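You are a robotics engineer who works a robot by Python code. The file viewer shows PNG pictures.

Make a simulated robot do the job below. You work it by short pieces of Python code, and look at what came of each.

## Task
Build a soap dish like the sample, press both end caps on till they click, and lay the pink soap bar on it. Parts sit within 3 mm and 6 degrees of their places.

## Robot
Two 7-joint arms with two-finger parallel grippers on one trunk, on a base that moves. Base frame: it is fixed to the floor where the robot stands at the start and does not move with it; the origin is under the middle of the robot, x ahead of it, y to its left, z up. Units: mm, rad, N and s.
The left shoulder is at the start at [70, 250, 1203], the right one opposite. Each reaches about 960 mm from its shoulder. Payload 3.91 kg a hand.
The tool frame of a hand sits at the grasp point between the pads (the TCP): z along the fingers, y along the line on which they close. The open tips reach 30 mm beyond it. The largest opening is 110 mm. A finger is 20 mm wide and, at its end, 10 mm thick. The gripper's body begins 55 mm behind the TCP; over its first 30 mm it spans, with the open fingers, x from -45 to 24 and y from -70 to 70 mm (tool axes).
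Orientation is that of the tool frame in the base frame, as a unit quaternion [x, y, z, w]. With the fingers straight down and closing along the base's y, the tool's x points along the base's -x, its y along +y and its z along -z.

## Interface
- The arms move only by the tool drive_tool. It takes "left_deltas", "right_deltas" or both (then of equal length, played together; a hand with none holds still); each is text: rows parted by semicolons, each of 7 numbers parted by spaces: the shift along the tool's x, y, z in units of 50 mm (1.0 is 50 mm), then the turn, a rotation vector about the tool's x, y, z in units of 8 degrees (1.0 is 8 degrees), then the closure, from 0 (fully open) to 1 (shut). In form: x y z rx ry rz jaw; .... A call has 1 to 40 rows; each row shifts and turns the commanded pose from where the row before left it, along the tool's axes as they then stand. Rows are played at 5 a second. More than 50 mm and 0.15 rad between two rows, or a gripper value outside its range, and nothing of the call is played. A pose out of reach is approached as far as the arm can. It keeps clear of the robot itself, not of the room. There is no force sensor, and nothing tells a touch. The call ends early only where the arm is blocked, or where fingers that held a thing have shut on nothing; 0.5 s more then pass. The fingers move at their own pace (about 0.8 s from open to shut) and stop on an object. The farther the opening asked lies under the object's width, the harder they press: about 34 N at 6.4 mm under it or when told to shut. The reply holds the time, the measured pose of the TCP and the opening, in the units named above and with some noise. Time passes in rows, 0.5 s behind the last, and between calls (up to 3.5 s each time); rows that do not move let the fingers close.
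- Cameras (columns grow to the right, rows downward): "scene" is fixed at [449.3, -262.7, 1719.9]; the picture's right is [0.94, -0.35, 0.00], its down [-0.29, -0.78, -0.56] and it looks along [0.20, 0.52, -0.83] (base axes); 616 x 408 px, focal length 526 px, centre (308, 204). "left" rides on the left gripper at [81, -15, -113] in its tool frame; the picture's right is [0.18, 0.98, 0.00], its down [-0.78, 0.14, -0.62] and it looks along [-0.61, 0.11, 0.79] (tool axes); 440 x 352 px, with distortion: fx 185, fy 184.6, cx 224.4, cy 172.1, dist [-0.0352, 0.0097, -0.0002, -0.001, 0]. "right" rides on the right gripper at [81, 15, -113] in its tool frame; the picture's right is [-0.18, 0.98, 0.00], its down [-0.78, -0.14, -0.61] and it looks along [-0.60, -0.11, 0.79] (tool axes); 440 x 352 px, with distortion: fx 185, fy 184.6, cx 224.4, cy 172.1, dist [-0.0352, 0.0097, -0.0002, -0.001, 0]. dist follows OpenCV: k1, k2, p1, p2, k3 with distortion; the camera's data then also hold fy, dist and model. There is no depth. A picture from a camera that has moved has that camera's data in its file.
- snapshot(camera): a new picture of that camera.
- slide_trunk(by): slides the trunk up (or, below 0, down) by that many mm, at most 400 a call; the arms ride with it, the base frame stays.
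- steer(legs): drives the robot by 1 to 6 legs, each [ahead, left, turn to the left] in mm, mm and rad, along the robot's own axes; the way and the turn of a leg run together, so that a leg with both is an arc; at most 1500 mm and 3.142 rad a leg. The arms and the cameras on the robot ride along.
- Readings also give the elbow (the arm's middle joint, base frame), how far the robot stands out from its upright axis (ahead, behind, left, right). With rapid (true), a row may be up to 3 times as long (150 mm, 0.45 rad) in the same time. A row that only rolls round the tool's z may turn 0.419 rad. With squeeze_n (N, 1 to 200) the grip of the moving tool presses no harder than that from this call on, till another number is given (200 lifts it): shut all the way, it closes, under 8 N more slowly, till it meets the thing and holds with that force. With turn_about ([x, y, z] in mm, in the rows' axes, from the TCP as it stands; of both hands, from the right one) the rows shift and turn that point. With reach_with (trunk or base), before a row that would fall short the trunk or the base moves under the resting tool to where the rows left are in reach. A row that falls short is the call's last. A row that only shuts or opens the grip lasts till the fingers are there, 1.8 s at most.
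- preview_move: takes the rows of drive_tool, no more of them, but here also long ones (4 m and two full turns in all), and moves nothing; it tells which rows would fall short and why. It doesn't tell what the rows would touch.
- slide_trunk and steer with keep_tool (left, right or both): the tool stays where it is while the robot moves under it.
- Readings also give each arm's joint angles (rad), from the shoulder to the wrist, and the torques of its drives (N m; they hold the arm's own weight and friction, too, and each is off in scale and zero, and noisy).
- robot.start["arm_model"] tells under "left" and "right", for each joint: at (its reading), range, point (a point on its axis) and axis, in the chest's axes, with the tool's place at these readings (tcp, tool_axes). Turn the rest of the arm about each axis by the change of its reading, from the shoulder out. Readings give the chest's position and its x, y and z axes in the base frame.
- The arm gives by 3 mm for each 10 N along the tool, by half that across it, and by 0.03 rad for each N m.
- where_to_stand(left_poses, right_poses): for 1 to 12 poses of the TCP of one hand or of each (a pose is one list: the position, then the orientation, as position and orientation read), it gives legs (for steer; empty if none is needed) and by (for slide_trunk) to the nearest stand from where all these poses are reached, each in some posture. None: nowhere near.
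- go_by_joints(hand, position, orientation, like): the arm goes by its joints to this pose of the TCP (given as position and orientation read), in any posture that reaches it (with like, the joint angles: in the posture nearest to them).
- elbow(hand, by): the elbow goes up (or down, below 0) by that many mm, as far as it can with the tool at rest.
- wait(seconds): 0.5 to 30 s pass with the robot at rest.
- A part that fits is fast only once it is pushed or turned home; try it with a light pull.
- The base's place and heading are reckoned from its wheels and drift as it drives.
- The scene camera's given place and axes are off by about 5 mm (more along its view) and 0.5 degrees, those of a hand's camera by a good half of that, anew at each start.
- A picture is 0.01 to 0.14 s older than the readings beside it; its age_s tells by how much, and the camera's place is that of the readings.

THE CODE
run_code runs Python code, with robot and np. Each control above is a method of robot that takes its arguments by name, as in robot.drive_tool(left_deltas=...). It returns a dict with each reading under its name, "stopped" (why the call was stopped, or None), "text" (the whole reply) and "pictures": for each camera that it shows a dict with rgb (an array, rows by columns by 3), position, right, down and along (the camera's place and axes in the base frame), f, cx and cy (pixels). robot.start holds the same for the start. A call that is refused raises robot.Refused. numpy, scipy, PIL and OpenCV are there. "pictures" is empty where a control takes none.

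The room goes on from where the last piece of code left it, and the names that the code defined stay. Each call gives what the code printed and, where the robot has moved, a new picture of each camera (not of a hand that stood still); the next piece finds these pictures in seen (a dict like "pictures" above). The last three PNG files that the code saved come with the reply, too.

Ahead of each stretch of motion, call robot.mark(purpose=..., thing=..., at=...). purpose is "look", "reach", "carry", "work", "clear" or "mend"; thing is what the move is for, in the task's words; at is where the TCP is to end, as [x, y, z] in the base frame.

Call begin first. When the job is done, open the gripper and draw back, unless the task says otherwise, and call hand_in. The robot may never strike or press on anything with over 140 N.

Request:
begin()

```text
The code runs in /workdir/runs/start0.
time_s: 0.0
left_position: [519.4, 382.0, 1102.7]
left_orientation: [0.0, 1.0, -0.001, -0.001]
left_gripper_width: 110.3
left_joint angles: [1.267, 1.122, -0.937, 1.923, 1.567, -1.95, 0.759]
left_joint torques: [16.38, 6.96, 8.85, -1.24, 0.23, -0.01, -0.09]
left_elbow: [254.9, 603.2, 1155.9]
right_position: [492.3, -91.8, 1134.1]
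right_orientation: [0.0, 1.0, -0.001, 0.0]
right_gripper_width: 110.2
right_joint angles: [1.869, 0.581, -1.583, 1.96, -1.286, 1.614, -1.758]
right_joint torques: [20.74, -0.56, 7.05, -2.59, -0.07, 0.01, 0.08]
right_elbow: [399.4, -453.8, 1306.4]
trunk travel left (down, up): [-638.0, 302.0]
robot x, y, heading: [0.4, 1.2, -0.001]
stands out: [577.0, 290.0, 688.0, 518.0]
chest position: [4.7, 1.2, 1202.1]
chest axes: [[1.0, 0.0, -0.0037], [0.0, 1.0, -0.0009], [0.0037, 0.0009, 1.0]]
at 0 s; pictures: scene, right, left
```

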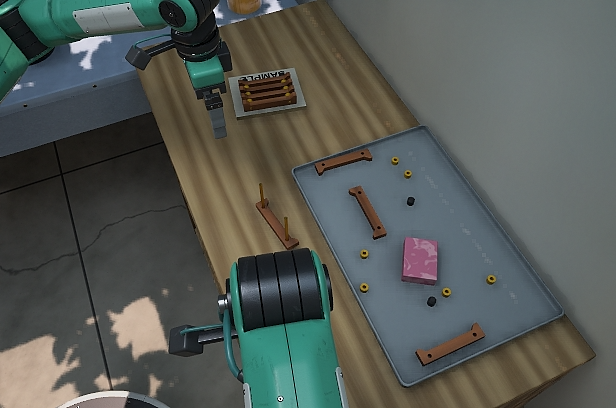

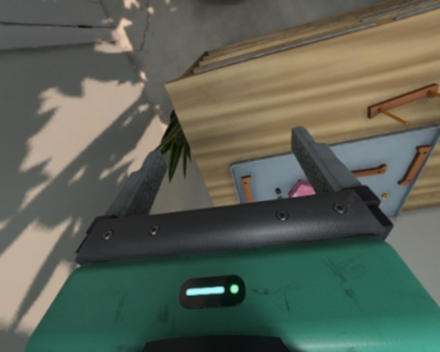

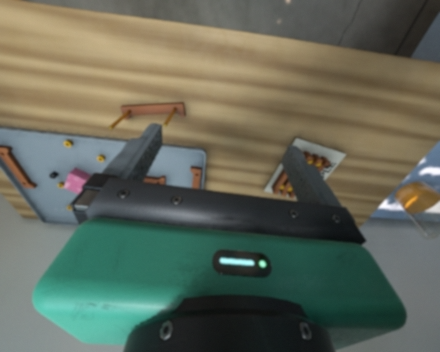

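```python
from PIL import Image
import cv2, json
S=robot.start
print(S.keys())
for k,p in S['pictures'].items():
    print(k,{a:(b if a!='rgb' else b.shape) for a,b in p.items()})
print(S['arm_model'])
def crop(rgb,box,scale,name):
    im=Image.fromarray(np.asarray(rgb).astype(np.uint8)).crop(box)
    im=im.resize((im.width*scale,im.height*scale),Image.BICUBIC); im.save(name)
sc=S['pictures']['scene']['rgb']
crop(sc,(220,55,320,125),10,'a.png')
crop(sc,(240,130,440,270),6,'b.png')
crop(sc,(340,220,540,390),6,'c.png')
```

```text
dict_keys(['stopped', 'text', 'time_s', 'left_position', 'left_orientation', 'left_gripper_width', 'left_joint angles', 'left_joint torques', 'left_elbow', 'right_position', 'right_orientation', 'right_gripper_width', 'right_joint angles', 'right_joint torques', 'right_elbow', 'trunk travel left (down, up)', 'robot x, y, heading', 'stands out', 'chest position', 'chest axes', 'pictures', 'arm_model'])
scene {'position': array([ 449.3, -262.7, 1719.9]), 'right': array([ 0.9358, -0.3524,  0.    ]), 'down': array([-0.2919, -0.7751, -0.5603]), 'along': array([ 0.1975,  0.5244, -0.8283]), 'f': 526.4, 'cx': 308.0, 'cy': 204.0, 'age_s': 0.035, 'rgb': (408, 616, 3)}
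right {'position': array([ 411.5,  -78. , 1245.3]), 'right': array([ 0.1789,  0.9839, -0.0018]), 'down': array([ 0.7754, -0.14  ,  0.6157]), 'along': array([ 0.6055, -0.1115, -0.788 ]), 'f': 185.0, 'cx': 224.4, 'cy': 172.1, 'fy': 184.6, 'dist': array([-0.0352,  0.0097, -0.0002, -0.001 ,  0.    ]), 'model': 'radial', 'age_s': 0.029, 'rgb': (352, 440, 3)}
left {'position': array([ 439.2,  368.5, 1215.4]), 'right': array([-1.774e-01,  9.842e-01, -8.000e-04]), 'down': array([0.7767, 0.1404, 0.614 ]), 'along': array([ 0.6043,  0.1083, -0.7894]), 'f': 185.0, 'cx': 224.4, 'cy': 172.1, 'fy': 184.6, 'dist': array([-0.0352,  0.0097, -0.0002, -0.001 ,  0.    ]), 'model': 'radial', 'age_s': 0.03, 'rgb': (352, 440, 3)}
{'left': {'at': [1.26781, 1.12294, -0.93724, 1.92353, 1.568, -1.94936, 0.75887], 'range': [[-1.15192, 2.96706], [-0.40143, 2.56563], [-2.56563, 2.56563], [0.03491, 2.51327], [-2.86234, 2.86234], [-2.00713, 2.00713], [-3.00197, 3.00197]], 'point': [[65.6, 173.3, 0.7], [65.6, 248.9, 0.8], [115.2, 357.1, -14.4], [248.5, 602.5, -42.9], [341.9, 541.3, 1.3], [511.0, 380.5, 95.2], [511.4, 380.5, 40.2]], 'axis': [[0.0, -1.0, -0.0009], [0.2949, -0.0009, 0.9555], [-0.4138, -0.9015, 0.1269], [0.2721, -0.2555, -0.9277], [-0.6724, 0.6392, -0.3732], [-0.6876, -0.726, -0.0047], [-0.0061, -0.0007, 1.0]], 'slides': [False, False, False, False, False, False, False], 'tcp': [512.2, 380.6, -94.8], 'tool_axes': [[-1.0, -0.0007, -0.0061], [-0.0007, 1.0, 0.0007], [0.0061, 0.0007, -1.0]]}, 'right': {'at': [1.86907, 0.58119, -1.58336, 1.96018, -1.28543, 1.61513, -1.7572], 'range': [[-1.15192, 2.96706], [-0.40143, 2.56563], [-2.56563, 2.56563], [0.03491, 2.51327], [-2.86234, 2.86234], [-2.00713, 2.00713], [-3.00197, 3.00197]], 'point': [[65.6, -175.5, 0.4], [65.6, -251.1, 0.3], [161.3, -317.0,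 30.1], [395.3, -454.1, 102.6], [436.1, -341.7, 113.8], [482.7, -94.8, 125.5], [483.1, -94.7, 70.5]], 'axis': [[0.0, -1.0, -0.0009], [0.2974, 0.0009, -0.9548], [0.798, -0.5493, 0.248], [-0.2907, 0.0097, 0.9568], [0.1854, 0.9816, 0.0464], [-0.9825, 0.1859, -0.0062], [0.0065, 0.0009, -1.0]], 'slides': [False, False, False, False, False, False, False], 'tcp': [484.0, -94.6, -64.5], 'tool_axes': [[-1.0, 0.0007, -0.0065], [0.0007, 1.0, 0.0009], [0.0065, 0.0009, -1.0]]}}
at 0 s; pictures: a.png, b.png, c.png
```

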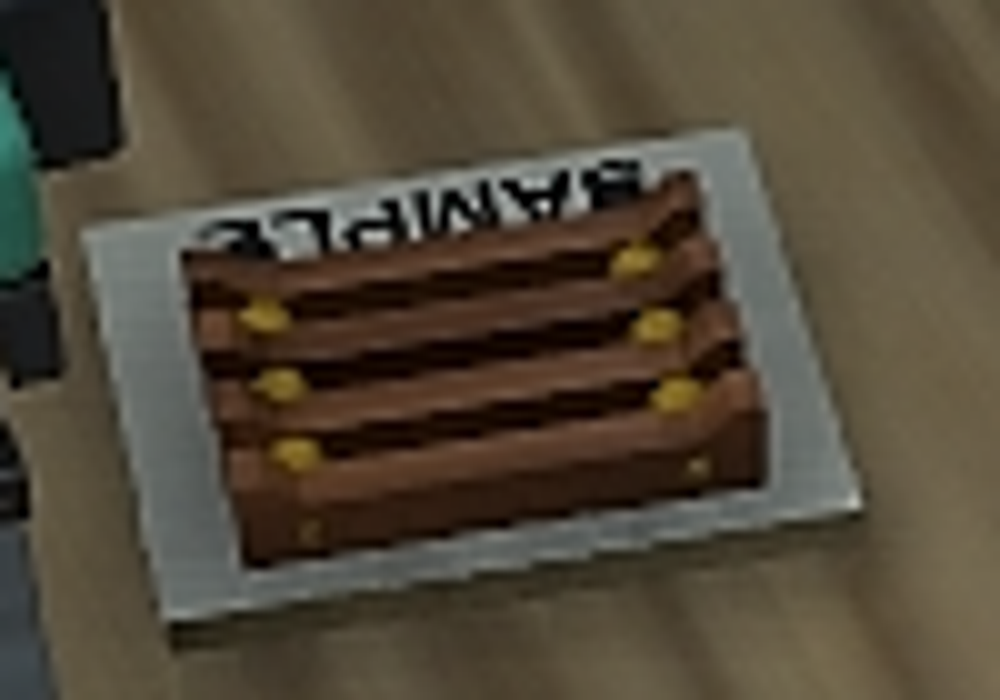

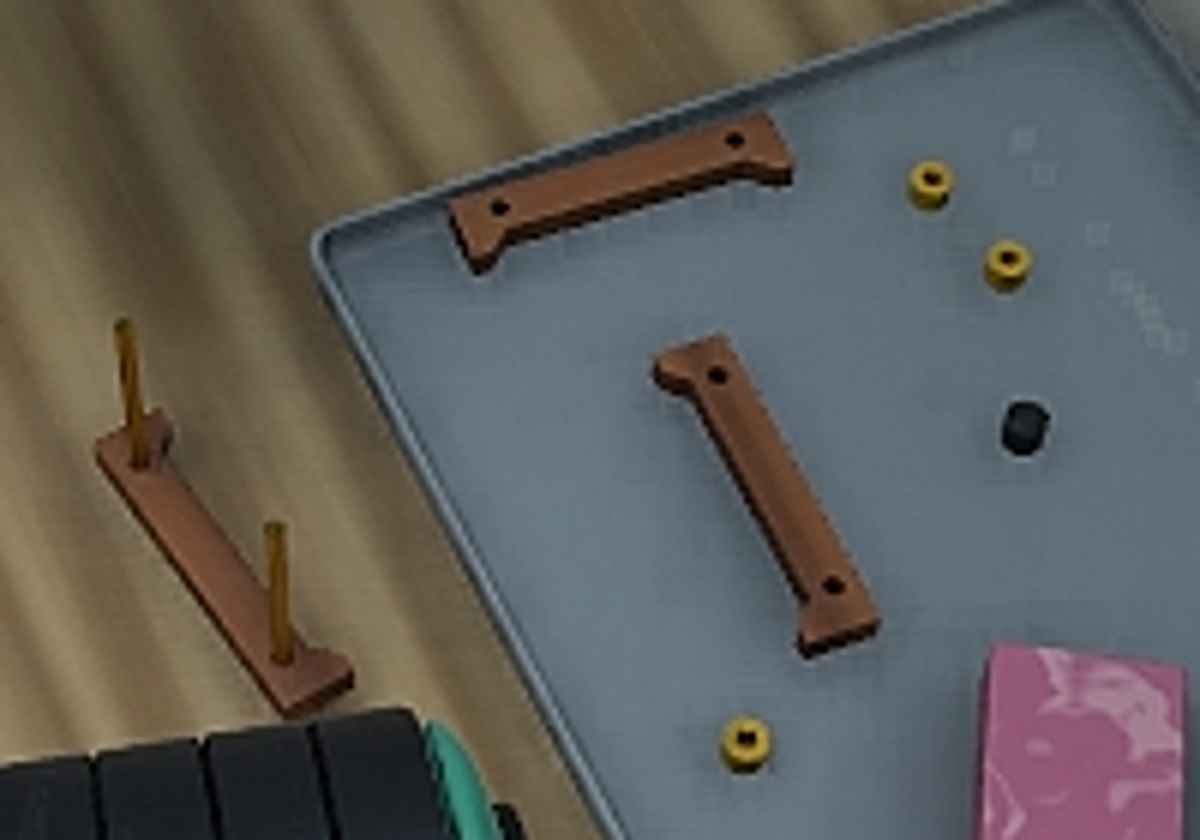

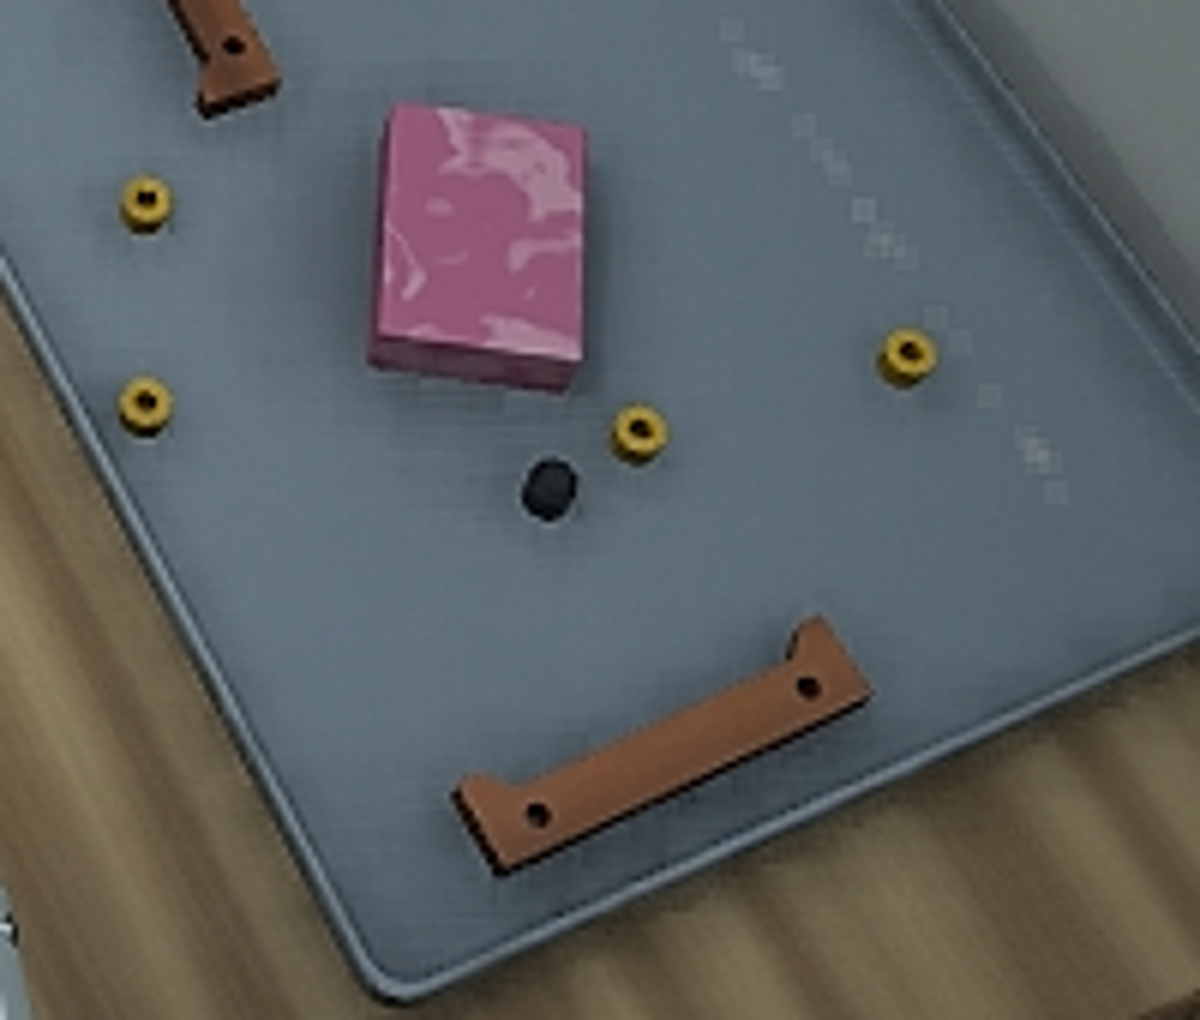

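```python
def snapavg(cam,n=4):
    ps=[robot.snapshot(camera=cam) for _ in range(n)]
    p=dict(ps[-1]['pictures'][cam])
    p['rgb']=np.mean([q['pictures'][cam]['rgb'].astype(float) for q in ps],0)
    for k in ['position','right','down','along']:
        p[k]=np.mean([q['pictures'][cam][k] for q in ps],0)
    p['reads']=[{k:v for k,v in q.items() if k not in('pictures',)} for q in ps]
    return p
sc0=snapavg('scene',8); l0=snapavg('left',6); r0=snapavg('right',6)
print(l0['reads'][-1])
crop(l0['rgb'],(250,120,360,210),9,'a.png')
crop(l0['rgb'],(0,90,220,230),5,'b.png')
crop(r0['rgb'],(220,70,440,220),5,'c.png')
```

```text
{'stopped': None, 'text': 'taken', 'taken': ''}
at 0 s; pictures: a.png, b.png, c.png
```

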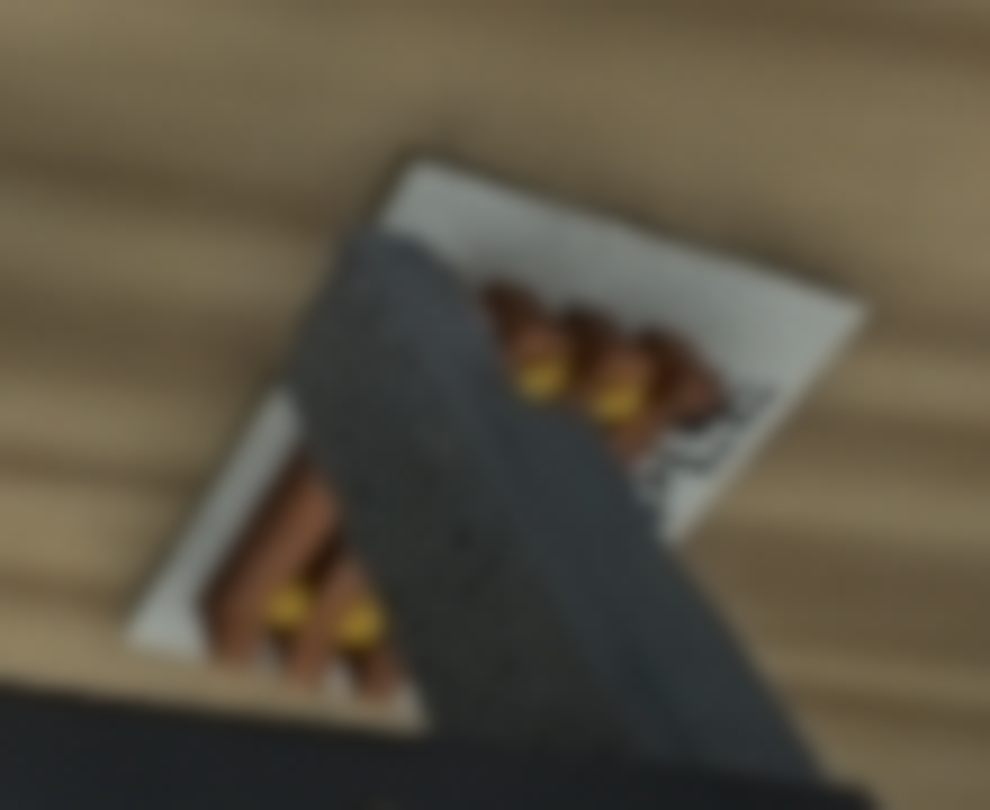

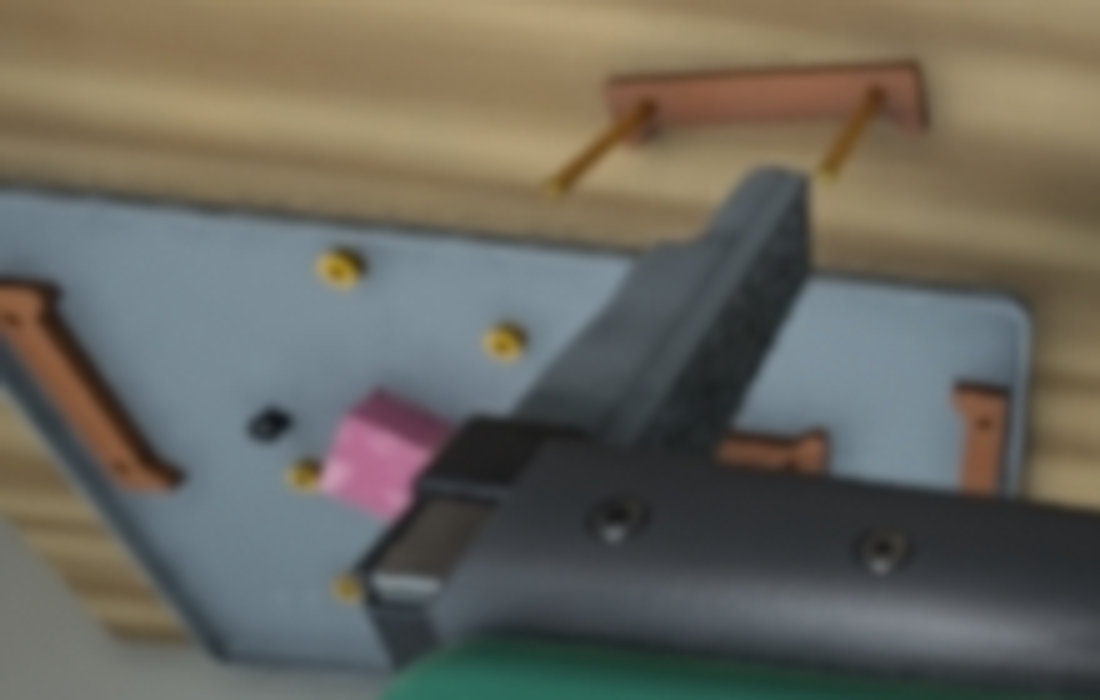

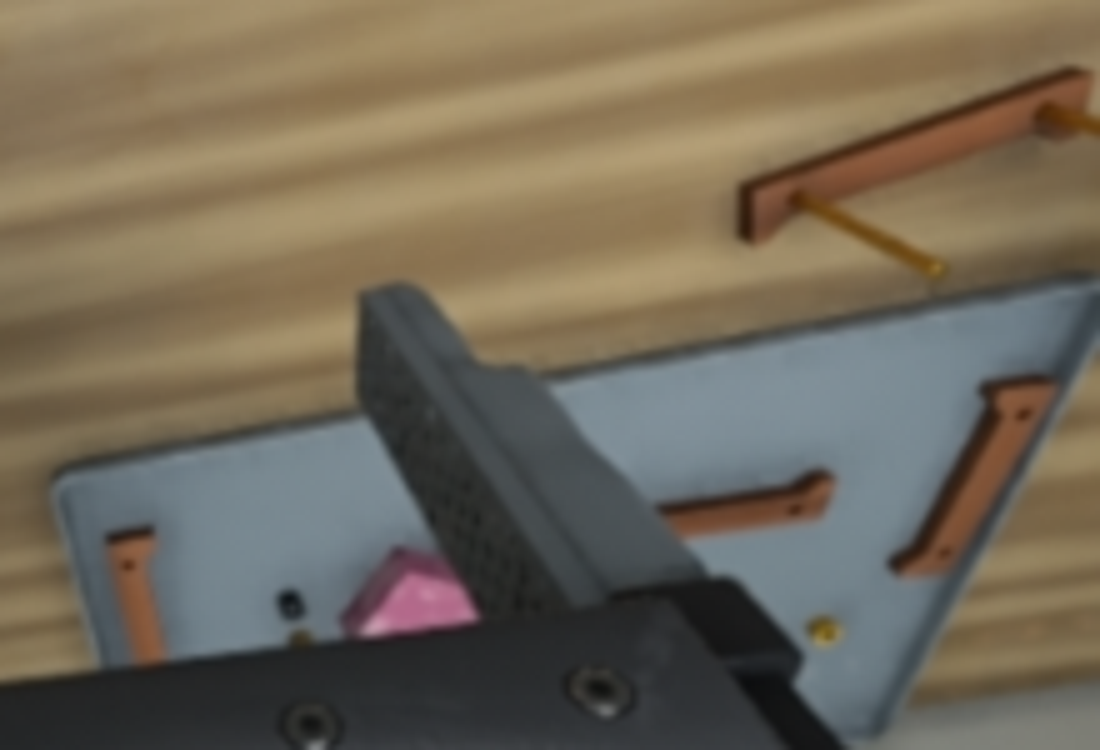

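```python
from scipy.spatial.transform import Rotation as R
from scipy.optimize import least_squares
def camR(p):
    M=np.array([p['right'],p['down'],p['along']]).T
    u,s,vt=np.linalg.svd(M); return u@vt
def Kd(p):
    K=np.array([[p['f'],0,p['cx']],[0,p.get('fy',p['f']),p['cy']],[0,0,1.]])
    return K,np.array(p.get('dist',np.zeros(5)),float)
def ray(p,uv):
    K,d=Kd(p)
    x=cv2.undistortPointsIter(np.array([[uv]],float),K,d,None,None,(3,50,1e-9))[0,0]
    v=camR(p)@np.array([x[0],x[1],1]); return np.array(p['position'],float),v/np.linalg.norm(v)
def proj(p,X):
    X=np.atleast_2d(np.array(X,float)); K,d=Kd(p)
    c=(X-p['position'])@camR(p)
    x=c[:,0]/c[:,2]; y=c[:,1]/c[:,2]; r2=x*x+y*y
    k=1+d[0]*r2+d[1]*r2*r2+d[4]*r2**3
    xd=x*k+2*d[2]*x*y+d[3]*(r2+2*x*x); yd=y*k+d[2]*(r2+2*y*y)+2*d[3]*x*y
    return np.stack([K[0,0]*xd+K[0,2],K[1,1]*yd+K[1,2]],1)
def onz(p,uv,z):
    o,v=ray(p,uv); return o+v*(z-o[2])/v[2]
def tri(obs):
    A=np.zeros((3,3));b=np.zeros(3)
    for p,uv in obs:
        o,v=ray(p,uv);M=np.eye(3)-np.outer(v,v);A+=M;b+=M@o
    X=np.linalg.solve(A,b)
    return X,[np.round(proj(p,X)[0]-uv,1) for p,uv in obs]
np.set_printoptions(precision=2,suppress=True,linewidth=150)
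sb=lambda x,y:(240+x/6,130+y/6); scc=lambda x,y:(340+x/6,220+y/6)
lb=lambda x,y:(x/5,90+y/5); rb=lambda x,y:(220+x/5,70+y/5)
pts={'rodR_top':[(sc0,sb(275,527)),(l0,lb(555,187)),(r0,rb(935,268))],
'rodR_bot':[(sc0,sb(283,658)),(l0,lb(648,107)),(r0,rb(797,199))],
'rodL_top':[(sc0,sb(123,324)),(l0,lb(826,172))],
'rodL_bot':[(sc0,sb(141,463)),(l0,lb(877,96)),(r0,rb(1045,115))],
'A_h1':[(sc0,sb(500,207)),(l0,lb(985,423)),(r0,rb(1023,413))],
'A_h2':[(sc0,sb(735,139)),(r0,rb(944,552))],
'B_h1':[(sc0,sb(717,375)),(r0,rb(795,509))],
'C_h1':[(sc0,scc(538,814)),(l0,lb(11,317)),(r0,rb(128,565))],
'C_h2':[(sc0,scc(808,686)),(l0,lb(121,467))],
'sp1':[(sc0,scc(146,199)),(l0,lb(504,343))],
'sp2':[(sc0,scc(146,401)),(l0,lb(339,269))],
'cap1':[(sc0,scc(549,489)),(l0,lb(269,424)),(r0,rb(291,604))],
}
for k,o in pts.items(): print(k,*tri(o))
crop(sc0['rgb'],(225,60,315,122),12,'a.png')
```

```text
rodR_top [589.99 213.54 945.42] [array([ 1.4, -0.2]), array([-0.5,  0. ]), array([ 1.1, -1.5])]
rodR_bot [590.33 212.91 872.78] [array([ 1.7, -0.8]), array([-0.6, -0.1]), array([ 0.6, -1.8])]
rodL_top [568.89 299.01 946.37] [array([ 0.3, -0.2]), array([-0.1, -0.4])]
rodL_bot [571.34 298.32 873.08] [array([ 1.4, -1.1]), array([-0.6, -0. ]), array([ 0.4, -1.9])]
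A_h1 [716.65 351.69 877.83] [array([ 1.2, -1. ]), array([-0.6,  0. ]), array([ 0.5, -1.4])]
A_h2 [794.87 338.15 891.59] [array([0.5, 0.4]), array([ 0.6, -0.1])]
B_h1 [749.14 249.41 892.84] [array([0.5, 0.6]), array([ 0.7, -0.1])]
C_h1 [732.97 -77.82 879.57] [array([2.5, 0.1]), array([-1.9,  0.1]), array([ 1.1, -1.7])]
C_h2 [818.33 -69.45 878.49] [array([ 0.9, -1.1]), array([-0.4, -0.9])]
sp1 [710.41 136.06 873.96] [array([ 0.5, -0.6]), array([-0.2, -0.6])]
sp2 [682.9   74.44 874.26] [array([ 0.6, -0.6]), array([-0.2, -0.6])]
cap1 [783.11   7.23 873.69] [array([ 2.4, -0.4]), array([-1.4, -0. ]), array([ 0.9, -1.5])]
at 0 s; pictures: a.png
```

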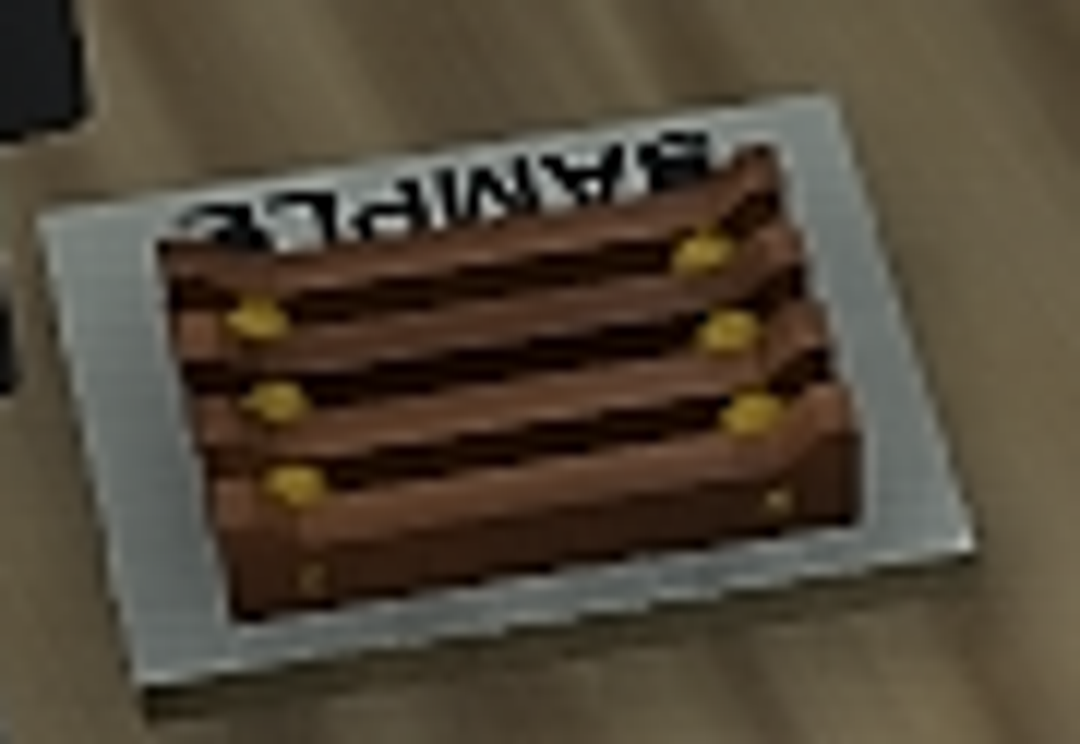

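```python
zt=864
P={'s1':(scc(146,199),12),'s2':(scc(146,401),12),'s3':(scc(640,429),12),'s4':(scc(909,351),12),'s5':(sb(932,179),12),'s6':(sb(1008,258),12),
'cap1':(scc(551,481),16),'cap2':(sb(1027,419),16),
'A1':(sb(500,207),12),'A2':(sb(735,139),12),'B1':(sb(717,375),12),'B2':(sb(834,585),12),'C1':(scc(538,814),12),'C2':(scc(808,686),12),
'soap1':(scc(394,102),27),'soap2':(scc(586,127),27),'soap3':(scc(582,361),27),'soap4':(scc(377,334),27),
'rodRb':(sb(283,658),10),'rodLb':(sb(141,463),10),
'edge1':((152,110),0),'edge2':((190,208),0),'edge3':((218,280),0),'back1':((330,5),0),'back2':((596,355),0),
'tray1':((292,170),12),'tray2':((424,125),12),'tray3':((565,316),12),'tray4':((405,387),12),
'samp1':((228.3,77.8),5),'samp2':((293.5,67.7),5),'samp3':((306.5,105.7),5),'samp4':((236.3,117.3),5)}
W={k:onz(sc0,uv,zt+h) for k,(uv,h) in P.items()}
for k,v in W.items(): print(k,v)
for uv in [(165,84),(300,47),(430,15)]: print('edge r',onz(r0,uv,zt))
for uv in [(100,10),(250,33),(430,58)]: print('edge l',onz(l0,uv,zt))
for uv in [(207,52),(300,25),(380,3)]: print('foot r',onz(r0,uv,0))
for z in (150,250,350): print('base',z,onz(sc0,(120,392),z),onz(sc0,(165,405),z),onz(r0,(245,6),z))
crop(r0['rgb'],(140,0,440,130),4,'a.png')
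crop(sc0['rgb'],(0,200,308,408),4,'b.png')
crop(l0['rgb'],(0,0,440,352),3,'c.png')
```

```text
s1 [708.4  134.29 876.  ]
s2 [681.07  73.12 876.  ]
s3 [811.51  14.53 876.  ]
s4 [897.85   8.65 876.  ]
s5 [856.78 310.81 876.  ]
s6 [865.75 271.13 876.  ]
cap1 [778.09   7.93 880.  ]
cap2 [839.97 207.74 880.  ]
A1 [714.04 351.56 876.  ]
A2 [800.92 350.73 876.  ]
B1 [754.8  261.44 876.  ]
B2 [756.56 174.67 876.  ]
C1 [730.41 -75.46 876.  ]
C2 [817.15 -69.94 876.  ]
soap1 [788.02 131.3  891.  ]
soap2 [838.42 102.96 891.  ]
soap3 [799.86  34.33 891.  ]
soap4 [748.34  62.93 891.  ]
rodRb [586.66 211.7  874.  ]
rodLb [567.91 296.23 874.  ]
edge1 [416.7  639.06 864.  ]
edge2 [434.37 351.56 864.  ]
edge3 [444.91 182.32 864.  ]
back1 [931.01 851.77 864.  ]
back2 [ 990.84 -168.19  864.  ]
tray1 [649.48 360.74 876.  ]
tray2 [956.78 375.79 876.  ]
tray3 [976.82 -95.8  876.  ]
tray4 [ 670.74 -106.    876.  ]
samp1 [603.52 673.58 869.  ]
samp2 [757.29 652.47 869.  ]
samp3 [742.47 525.28 869.  ]
samp4 [585.83 546.65 869.  ]
edge r [ 472.63 -205.6   864.  ]
edge r [456.85  46.31 864.  ]
edge r [448.55 249.73 864.  ]
edge l [445.89 185.95 864.  ]
edge l [434.58 407.48 864.  ]
edge l [410.47 710.86 864.  ]
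foot r [ 492.17 -195.47    0.  ]
foot r [457.83 322.43   0.  ]
foot r [436.09 719.03   0.  ]
base 150 [ 81.4  307.34 150.  ] [195.93 225.55 150.  ] [340.41  27.34 150.  ]
base 250 [104.83 271.03 250.  ] [212.07 194.45 250.  ] [346.9   17.73 250.  ]
base 350 [128.27 234.71 350.  ] [228.21 163.35 350.  ] [353.39   8.11 350.  ]
at 0 s; pictures: a.png, b.png, c.png
```

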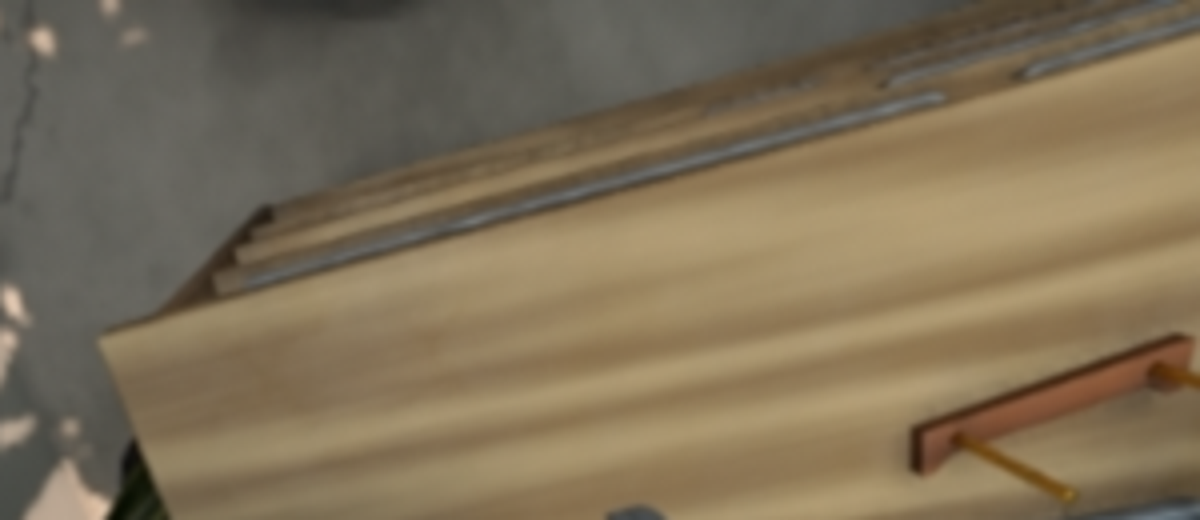

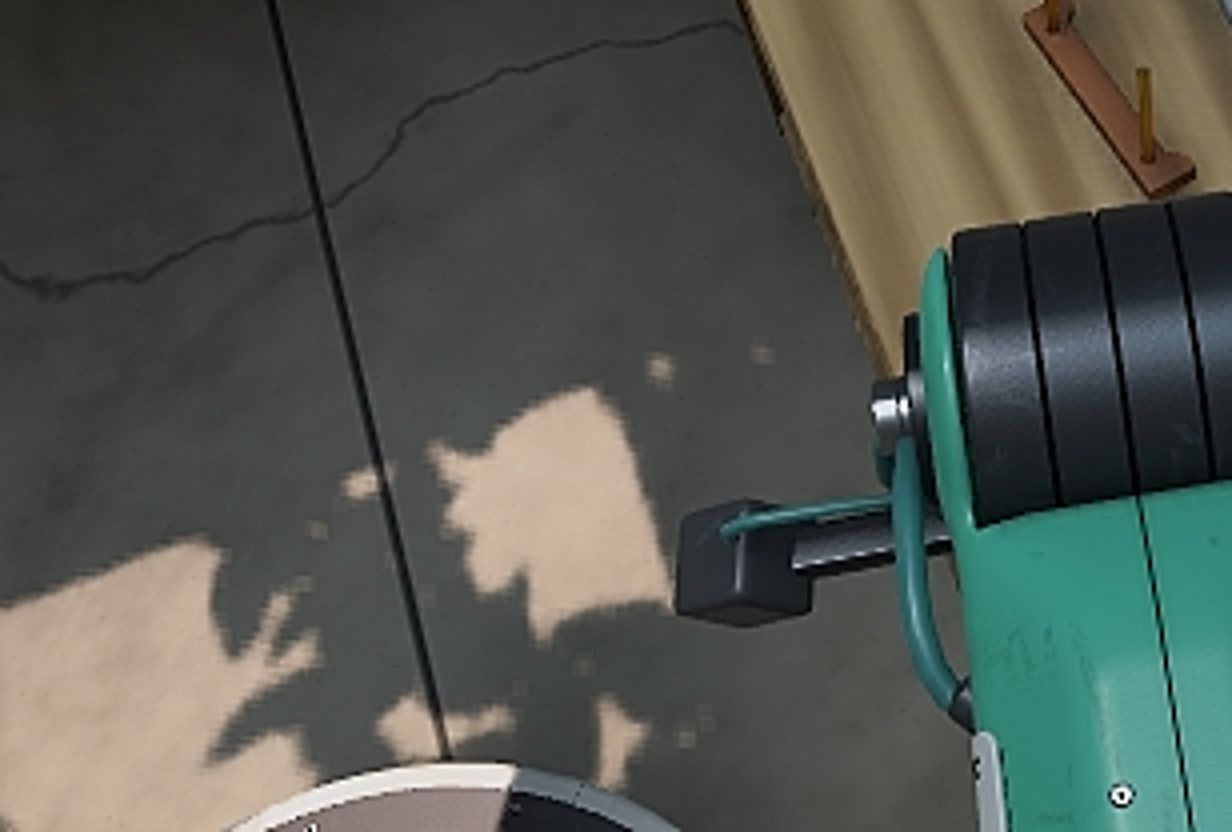

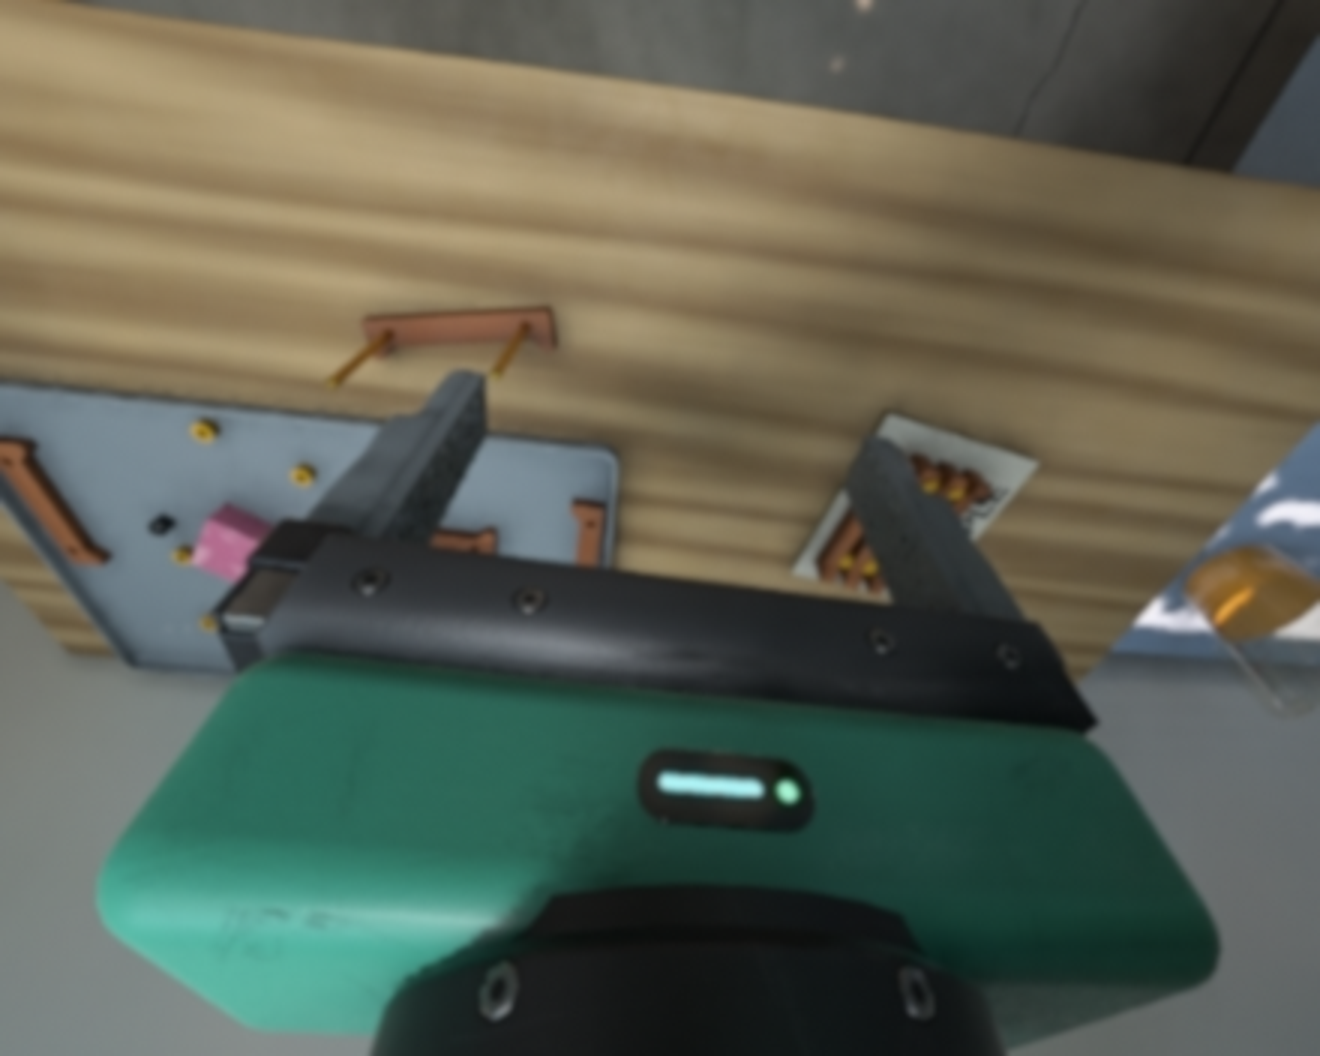

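```python
R0=R.from_quat([0,1,0,0])
def Rd(yaw): return R.from_euler('z',yaw,degrees=True)*R0
def pose(x,y,z,yaw): return [float(x),float(y),float(z)]+[float(q) for q in Rd(yaw).as_quat()]
poses=[pose(900,9,897,0),pose(859,311,897,0),pose(868,271,897,0),pose(775,-73,897,5),pose(758,352,897,0),pose(756,218,897,90),pose(580,256,900,-77),pose(580,256,1000,103),pose(570,298,905,13),pose(900,9,1000,0)]
print(robot.where_to_stand(left_poses=poses)['text'])
print(robot.where_to_stand(right_poses=poses)['text'])
for z in (0,300,600): print(onz(r0,(175,145),z),onz(r0,(172,115),z))
# handles
for uv in [(202,71),(375,24.5),(362,19.5),(318,27.5)]:
    print([onz(r0,uv,z) for z in (750,500,250)])
```

```text
legs: [[150.0, -75.0, 0.0], [0.0, 0.0, -0.524]]
by: 0.0
legs: [[150.0, 150.0, 0.0], [0.0, 0.0, 0.524]]
by: 0.0
[1040.45 -580.36    0.  ] [ 810.31 -520.67    0.  ]
[ 888.93 -459.34  300.  ] [ 714.23 -414.03  300.  ]
[ 737.42 -338.32  600.  ] [ 618.16 -307.39  600.  ]
[array([ 479.47, -145.66,  750.  ]), array([ 513.78, -179.81,  500.  ]), array([ 548.09, -213.96,  250.  ])]
[array([455.85, 239.73, 750.  ]), array([478.23, 400.1 , 500.  ]), array([500.61, 560.47, 250.  ])]
[array([442.37, 209.97, 750.  ]), array([457.96, 355.32, 500.  ]), array([473.54, 500.67, 250.  ])]
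[array([440.75, 119.69, 750.  ]), array([455.51, 219.48, 500.  ]), array([470.28, 319.26, 250.  ])]
at 0 s; pictures: scene
```

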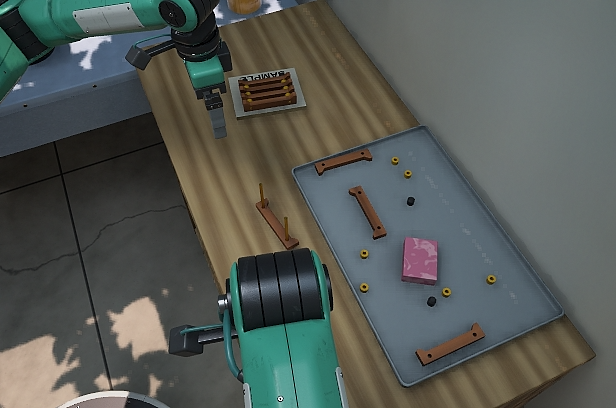

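```python
AM=S['arm_model']
def fk(q,hand='left'):
    m=AM[hand]; T=np.eye(4); el=None
    for i in range(7):
        a=np.array(m['axis'][i]);a=a/np.linalg.norm(a);p=np.array(m['point'][i])
        if i==3: el=(T@np.r_[p,1])[:3]
        if i==5: wr=(T@np.r_[p,1])[:3]
        M=np.eye(4);M[:3,:3]=R.from_rotvec(a*(q[i]-m['at'][i])).as_matrix();M[:3,3]=p-M[:3,:3]@p
        T=T@M
    Rt=np.array(m['tool_axes']).T
    return (T@np.r_[m['tcp'],1])[:3],R.from_matrix(T[:3,:3]@Rt),el,wr
q=np.array(AM['left']['at'])
for q4 in (0.035,0.2,0.4,0.6,0.8,1.0,1.5,2,2.3,2.51):
    qq=q.copy();qq[3]=q4;print(q4,np.linalg.norm(fk(qq)[3]-AM['left']['point'][1]))
def ik(pos,rot,q0,base,hand='left',cz=1202):
    Rb=R.from_euler('z',base[2]);pc=Rb.inv().apply(np.array(pos)-[base[0]+4,base[1],cz]);rc=Rb.inv()*rot
    rg=np.array(AM[hand]['range'])
    def f(q):
        p,r,_,_=fk(q,hand);return np.r_[p-pc,(r*rc.inv()).as_rotvec()*200,(q-q0)*2]
    s=least_squares(f,np.clip(q0,rg[:,0]+1e-3,rg[:,1]-1e-3),bounds=(rg[:,0],rg[:,1]))
    return s.x,np.linalg.norm(s.fun[:6])
base=(20,-20,-0.52)
for nm,p,y in [('s4',(900,9,897),-10),('s5',(859,311,897),0),('C',(775,-73,897),5),('A',(758,352,897),0),('A',(758,352,897),-170),('B',(756,218,897),90),('rod',(580,256,1000),-77),('rod',(580,256,1000),13),('rod',(580,256,1000),103),('rod',(580,256,910),13)]:
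    q0=q.copy();q0[6]=0.76+np.radians(y)
    print(nm,y,*ik(p,Rd(y),q0,base))
```

```text
0.035 770.5237001305652
0.2 770.0961018762763
0.4 762.5683636878741
0.6 747.4333853408319
0.8 724.8431453978559
1.0 695.0246064639488
1.5 590.9941133015968
2 450.3900621435638
2.3 352.11324965214465
2.51 278.6355460370792
s4 -10 [ 1.23  0.66 -1.15  0.82  1.24 -1.54  0.45] 0.052481102455655675
s5 0 [ 1.    1.22 -1.05  1.08  1.41 -1.47  0.34] 0.026099131538787786
C 5 [ 1.11  0.72 -1.12  1.34  1.21 -1.63  1.14] 0.015729868939718963
A 0 [ 0.94  1.53 -1.22  1.48  1.57 -1.29  0.46] 0.024737910772999003
A -170 [ 0.94  1.53 -1.22  1.48  1.57 -1.29 -2.5 ] 0.024743444210841684
B 90 [ 0.93  1.34 -1.1   1.6   1.43 -1.42  2.32] 0.016265427458960535
rod -77 [ 1.17  1.8  -1.27  2.2   1.59 -1.44 -0.42] 0.026943852794955175
rod 13 [ 1.17  1.8  -1.27  2.2   1.59 -1.44  1.15] 0.026943990141110596
rod 103 [ 1.17  1.8  -1.27  2.2   1.59 -1.44  2.72] 0.026947544296981093
rod 13 [ 1.02  1.75 -1.4   2.16  1.44 -1.21  1.19] 0.03428576885703788
at 0 s; pictures: none, as the robot has not moved
```

```python
robot.mark(purpose="reach",thing="yellow spacer",at=[665,43,1103])
r=robot.steer(legs=[[31,-21,-0.52]])
print(r['text']); print(r['pictures'].keys())
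```

```text
time_s: 6.1
left_position: [659.5, 80.8, 1103.2]
left_orientation: [0.233, 0.972, -0.001, -0.001]
left_gripper_width: 110.3
left_joint angles: [1.267, 1.122, -0.937, 1.923, 1.569, -1.95, 0.759]
left_joint torques: [15.97, 6.79, 8.37, -1.13, 0.18, -0.09, -0.08]
left_elbow: [520.0, 397.4, 1158.2]
right_position: [418.4, -330.9, 1134.3]
right_orientation: [0.234, 0.972, -0.001, -0.001]
right_gripper_width: 110.2
right_joint angles: [1.869, 0.579, -1.583, 1.958, -1.285, 1.616, -1.758]
right_joint torques: [20.78, -0.79, 6.99, -2.62, -0.03, 0.02, 0.1]
right_elbow: [172.4, -612.4, 1305.1]
trunk travel left (down, up): [-638.0, 302.0]
robot x, y, heading: [20.2, -25.2, -0.471]
stands out: [577.0, 290.0, 688.0, 518.0]
chest position: [25.4, -25.4, 1202.1]
chest axes: [[0.8905, -0.4549, -0.0037], [0.4549, 0.8905, -0.0009], [0.0037, -0.0008, 1.0]]
stopped in leg 1: the robot was blocked (the scanner: something stands in an arm's way); the commanded pose is now the measured one
dict_keys([])
at 6 s; pictures: scene, right, left
```

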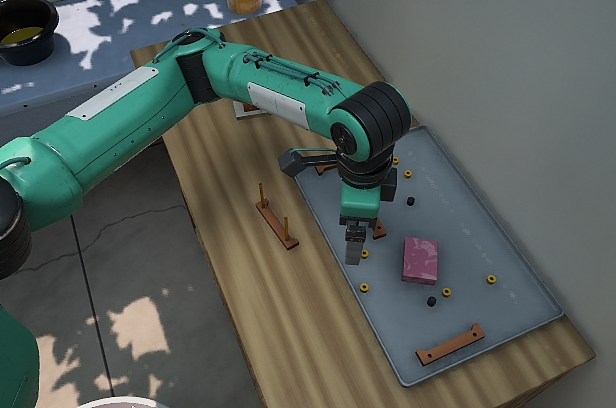

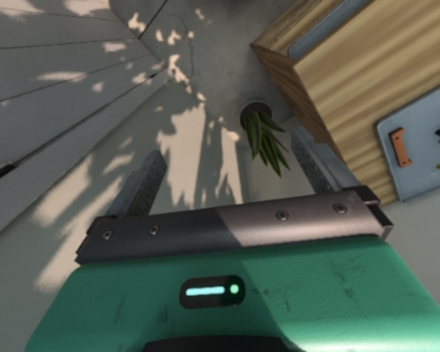

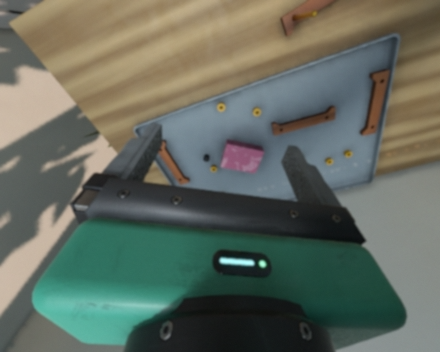

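```python
base=(20.2,-25.2,-0.471)
print(ik((900,9,897),Rd(-10),q,base))
ps=[robot.snapshot(camera='left')['pictures']['left'] for _ in range(8)]
for p in ps: print(p['position'],p['right']*1000,p['along']*1000,p['rgb'].mean())
print(np.std([p['rgb'].astype(float) for p in ps],0).mean())
l1=snapavg('left',12); sc1=snapavg('scene',8); r1=snapavg('right',6)
print(sc1['position'],sc1['right'])
crop(l1['rgb'],(130,70,290,200),7,'a.png')
crop(l1['rgb'],(255,0,415,190),6,'b.png')
```

```text
(array([ 1.26,  0.58, -1.17,  0.75,  1.24, -1.53,  0.42]), np.float64(0.06855841468254555))
[ 580.4  104.  1217. ] [288.4 957.6  -1.6] [ 587.7 -178.3 -789.2] 98.20633824035812
[ 580.4  104.  1217. ] [288.4 957.6  -1.6] [ 587.7 -178.3 -789.2] 89.75711303374656
[ 580.4  104.  1217. ] [288.4 957.6  -1.6] [ 587.7 -178.3 -789.2] 92.64035167011019
[ 580.4  104.  1217. ] [288.4 957.6  -1.6] [ 587.7 -178.3 -789.2] 95.74942751377411
[ 580.4  104.  1217. ] [288.4 957.6  -1.6] [ 587.7 -178.3 -789.2] 90.8444365530303
[ 580.4  104.  1217. ] [288.4 957.6  -1.6] [ 587.7 -178.3 -789.2] 95.53376592630855
[ 580.4  104.  1217. ] [288.4 957.6  -1.6] [ 587.7 -178.3 -789.2] 100.31994016873278
[ 580.4  104.  1217. ] [288.4 957.6  -1.6] [ 587.7 -178.3 -789.2] 99.44087035123967
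3.7581746269077665
[ 449.3 -262.7 1719.9] [ 0.94 -0.35  0.  ]
at 6 s; pictures: a.png, b.png
```

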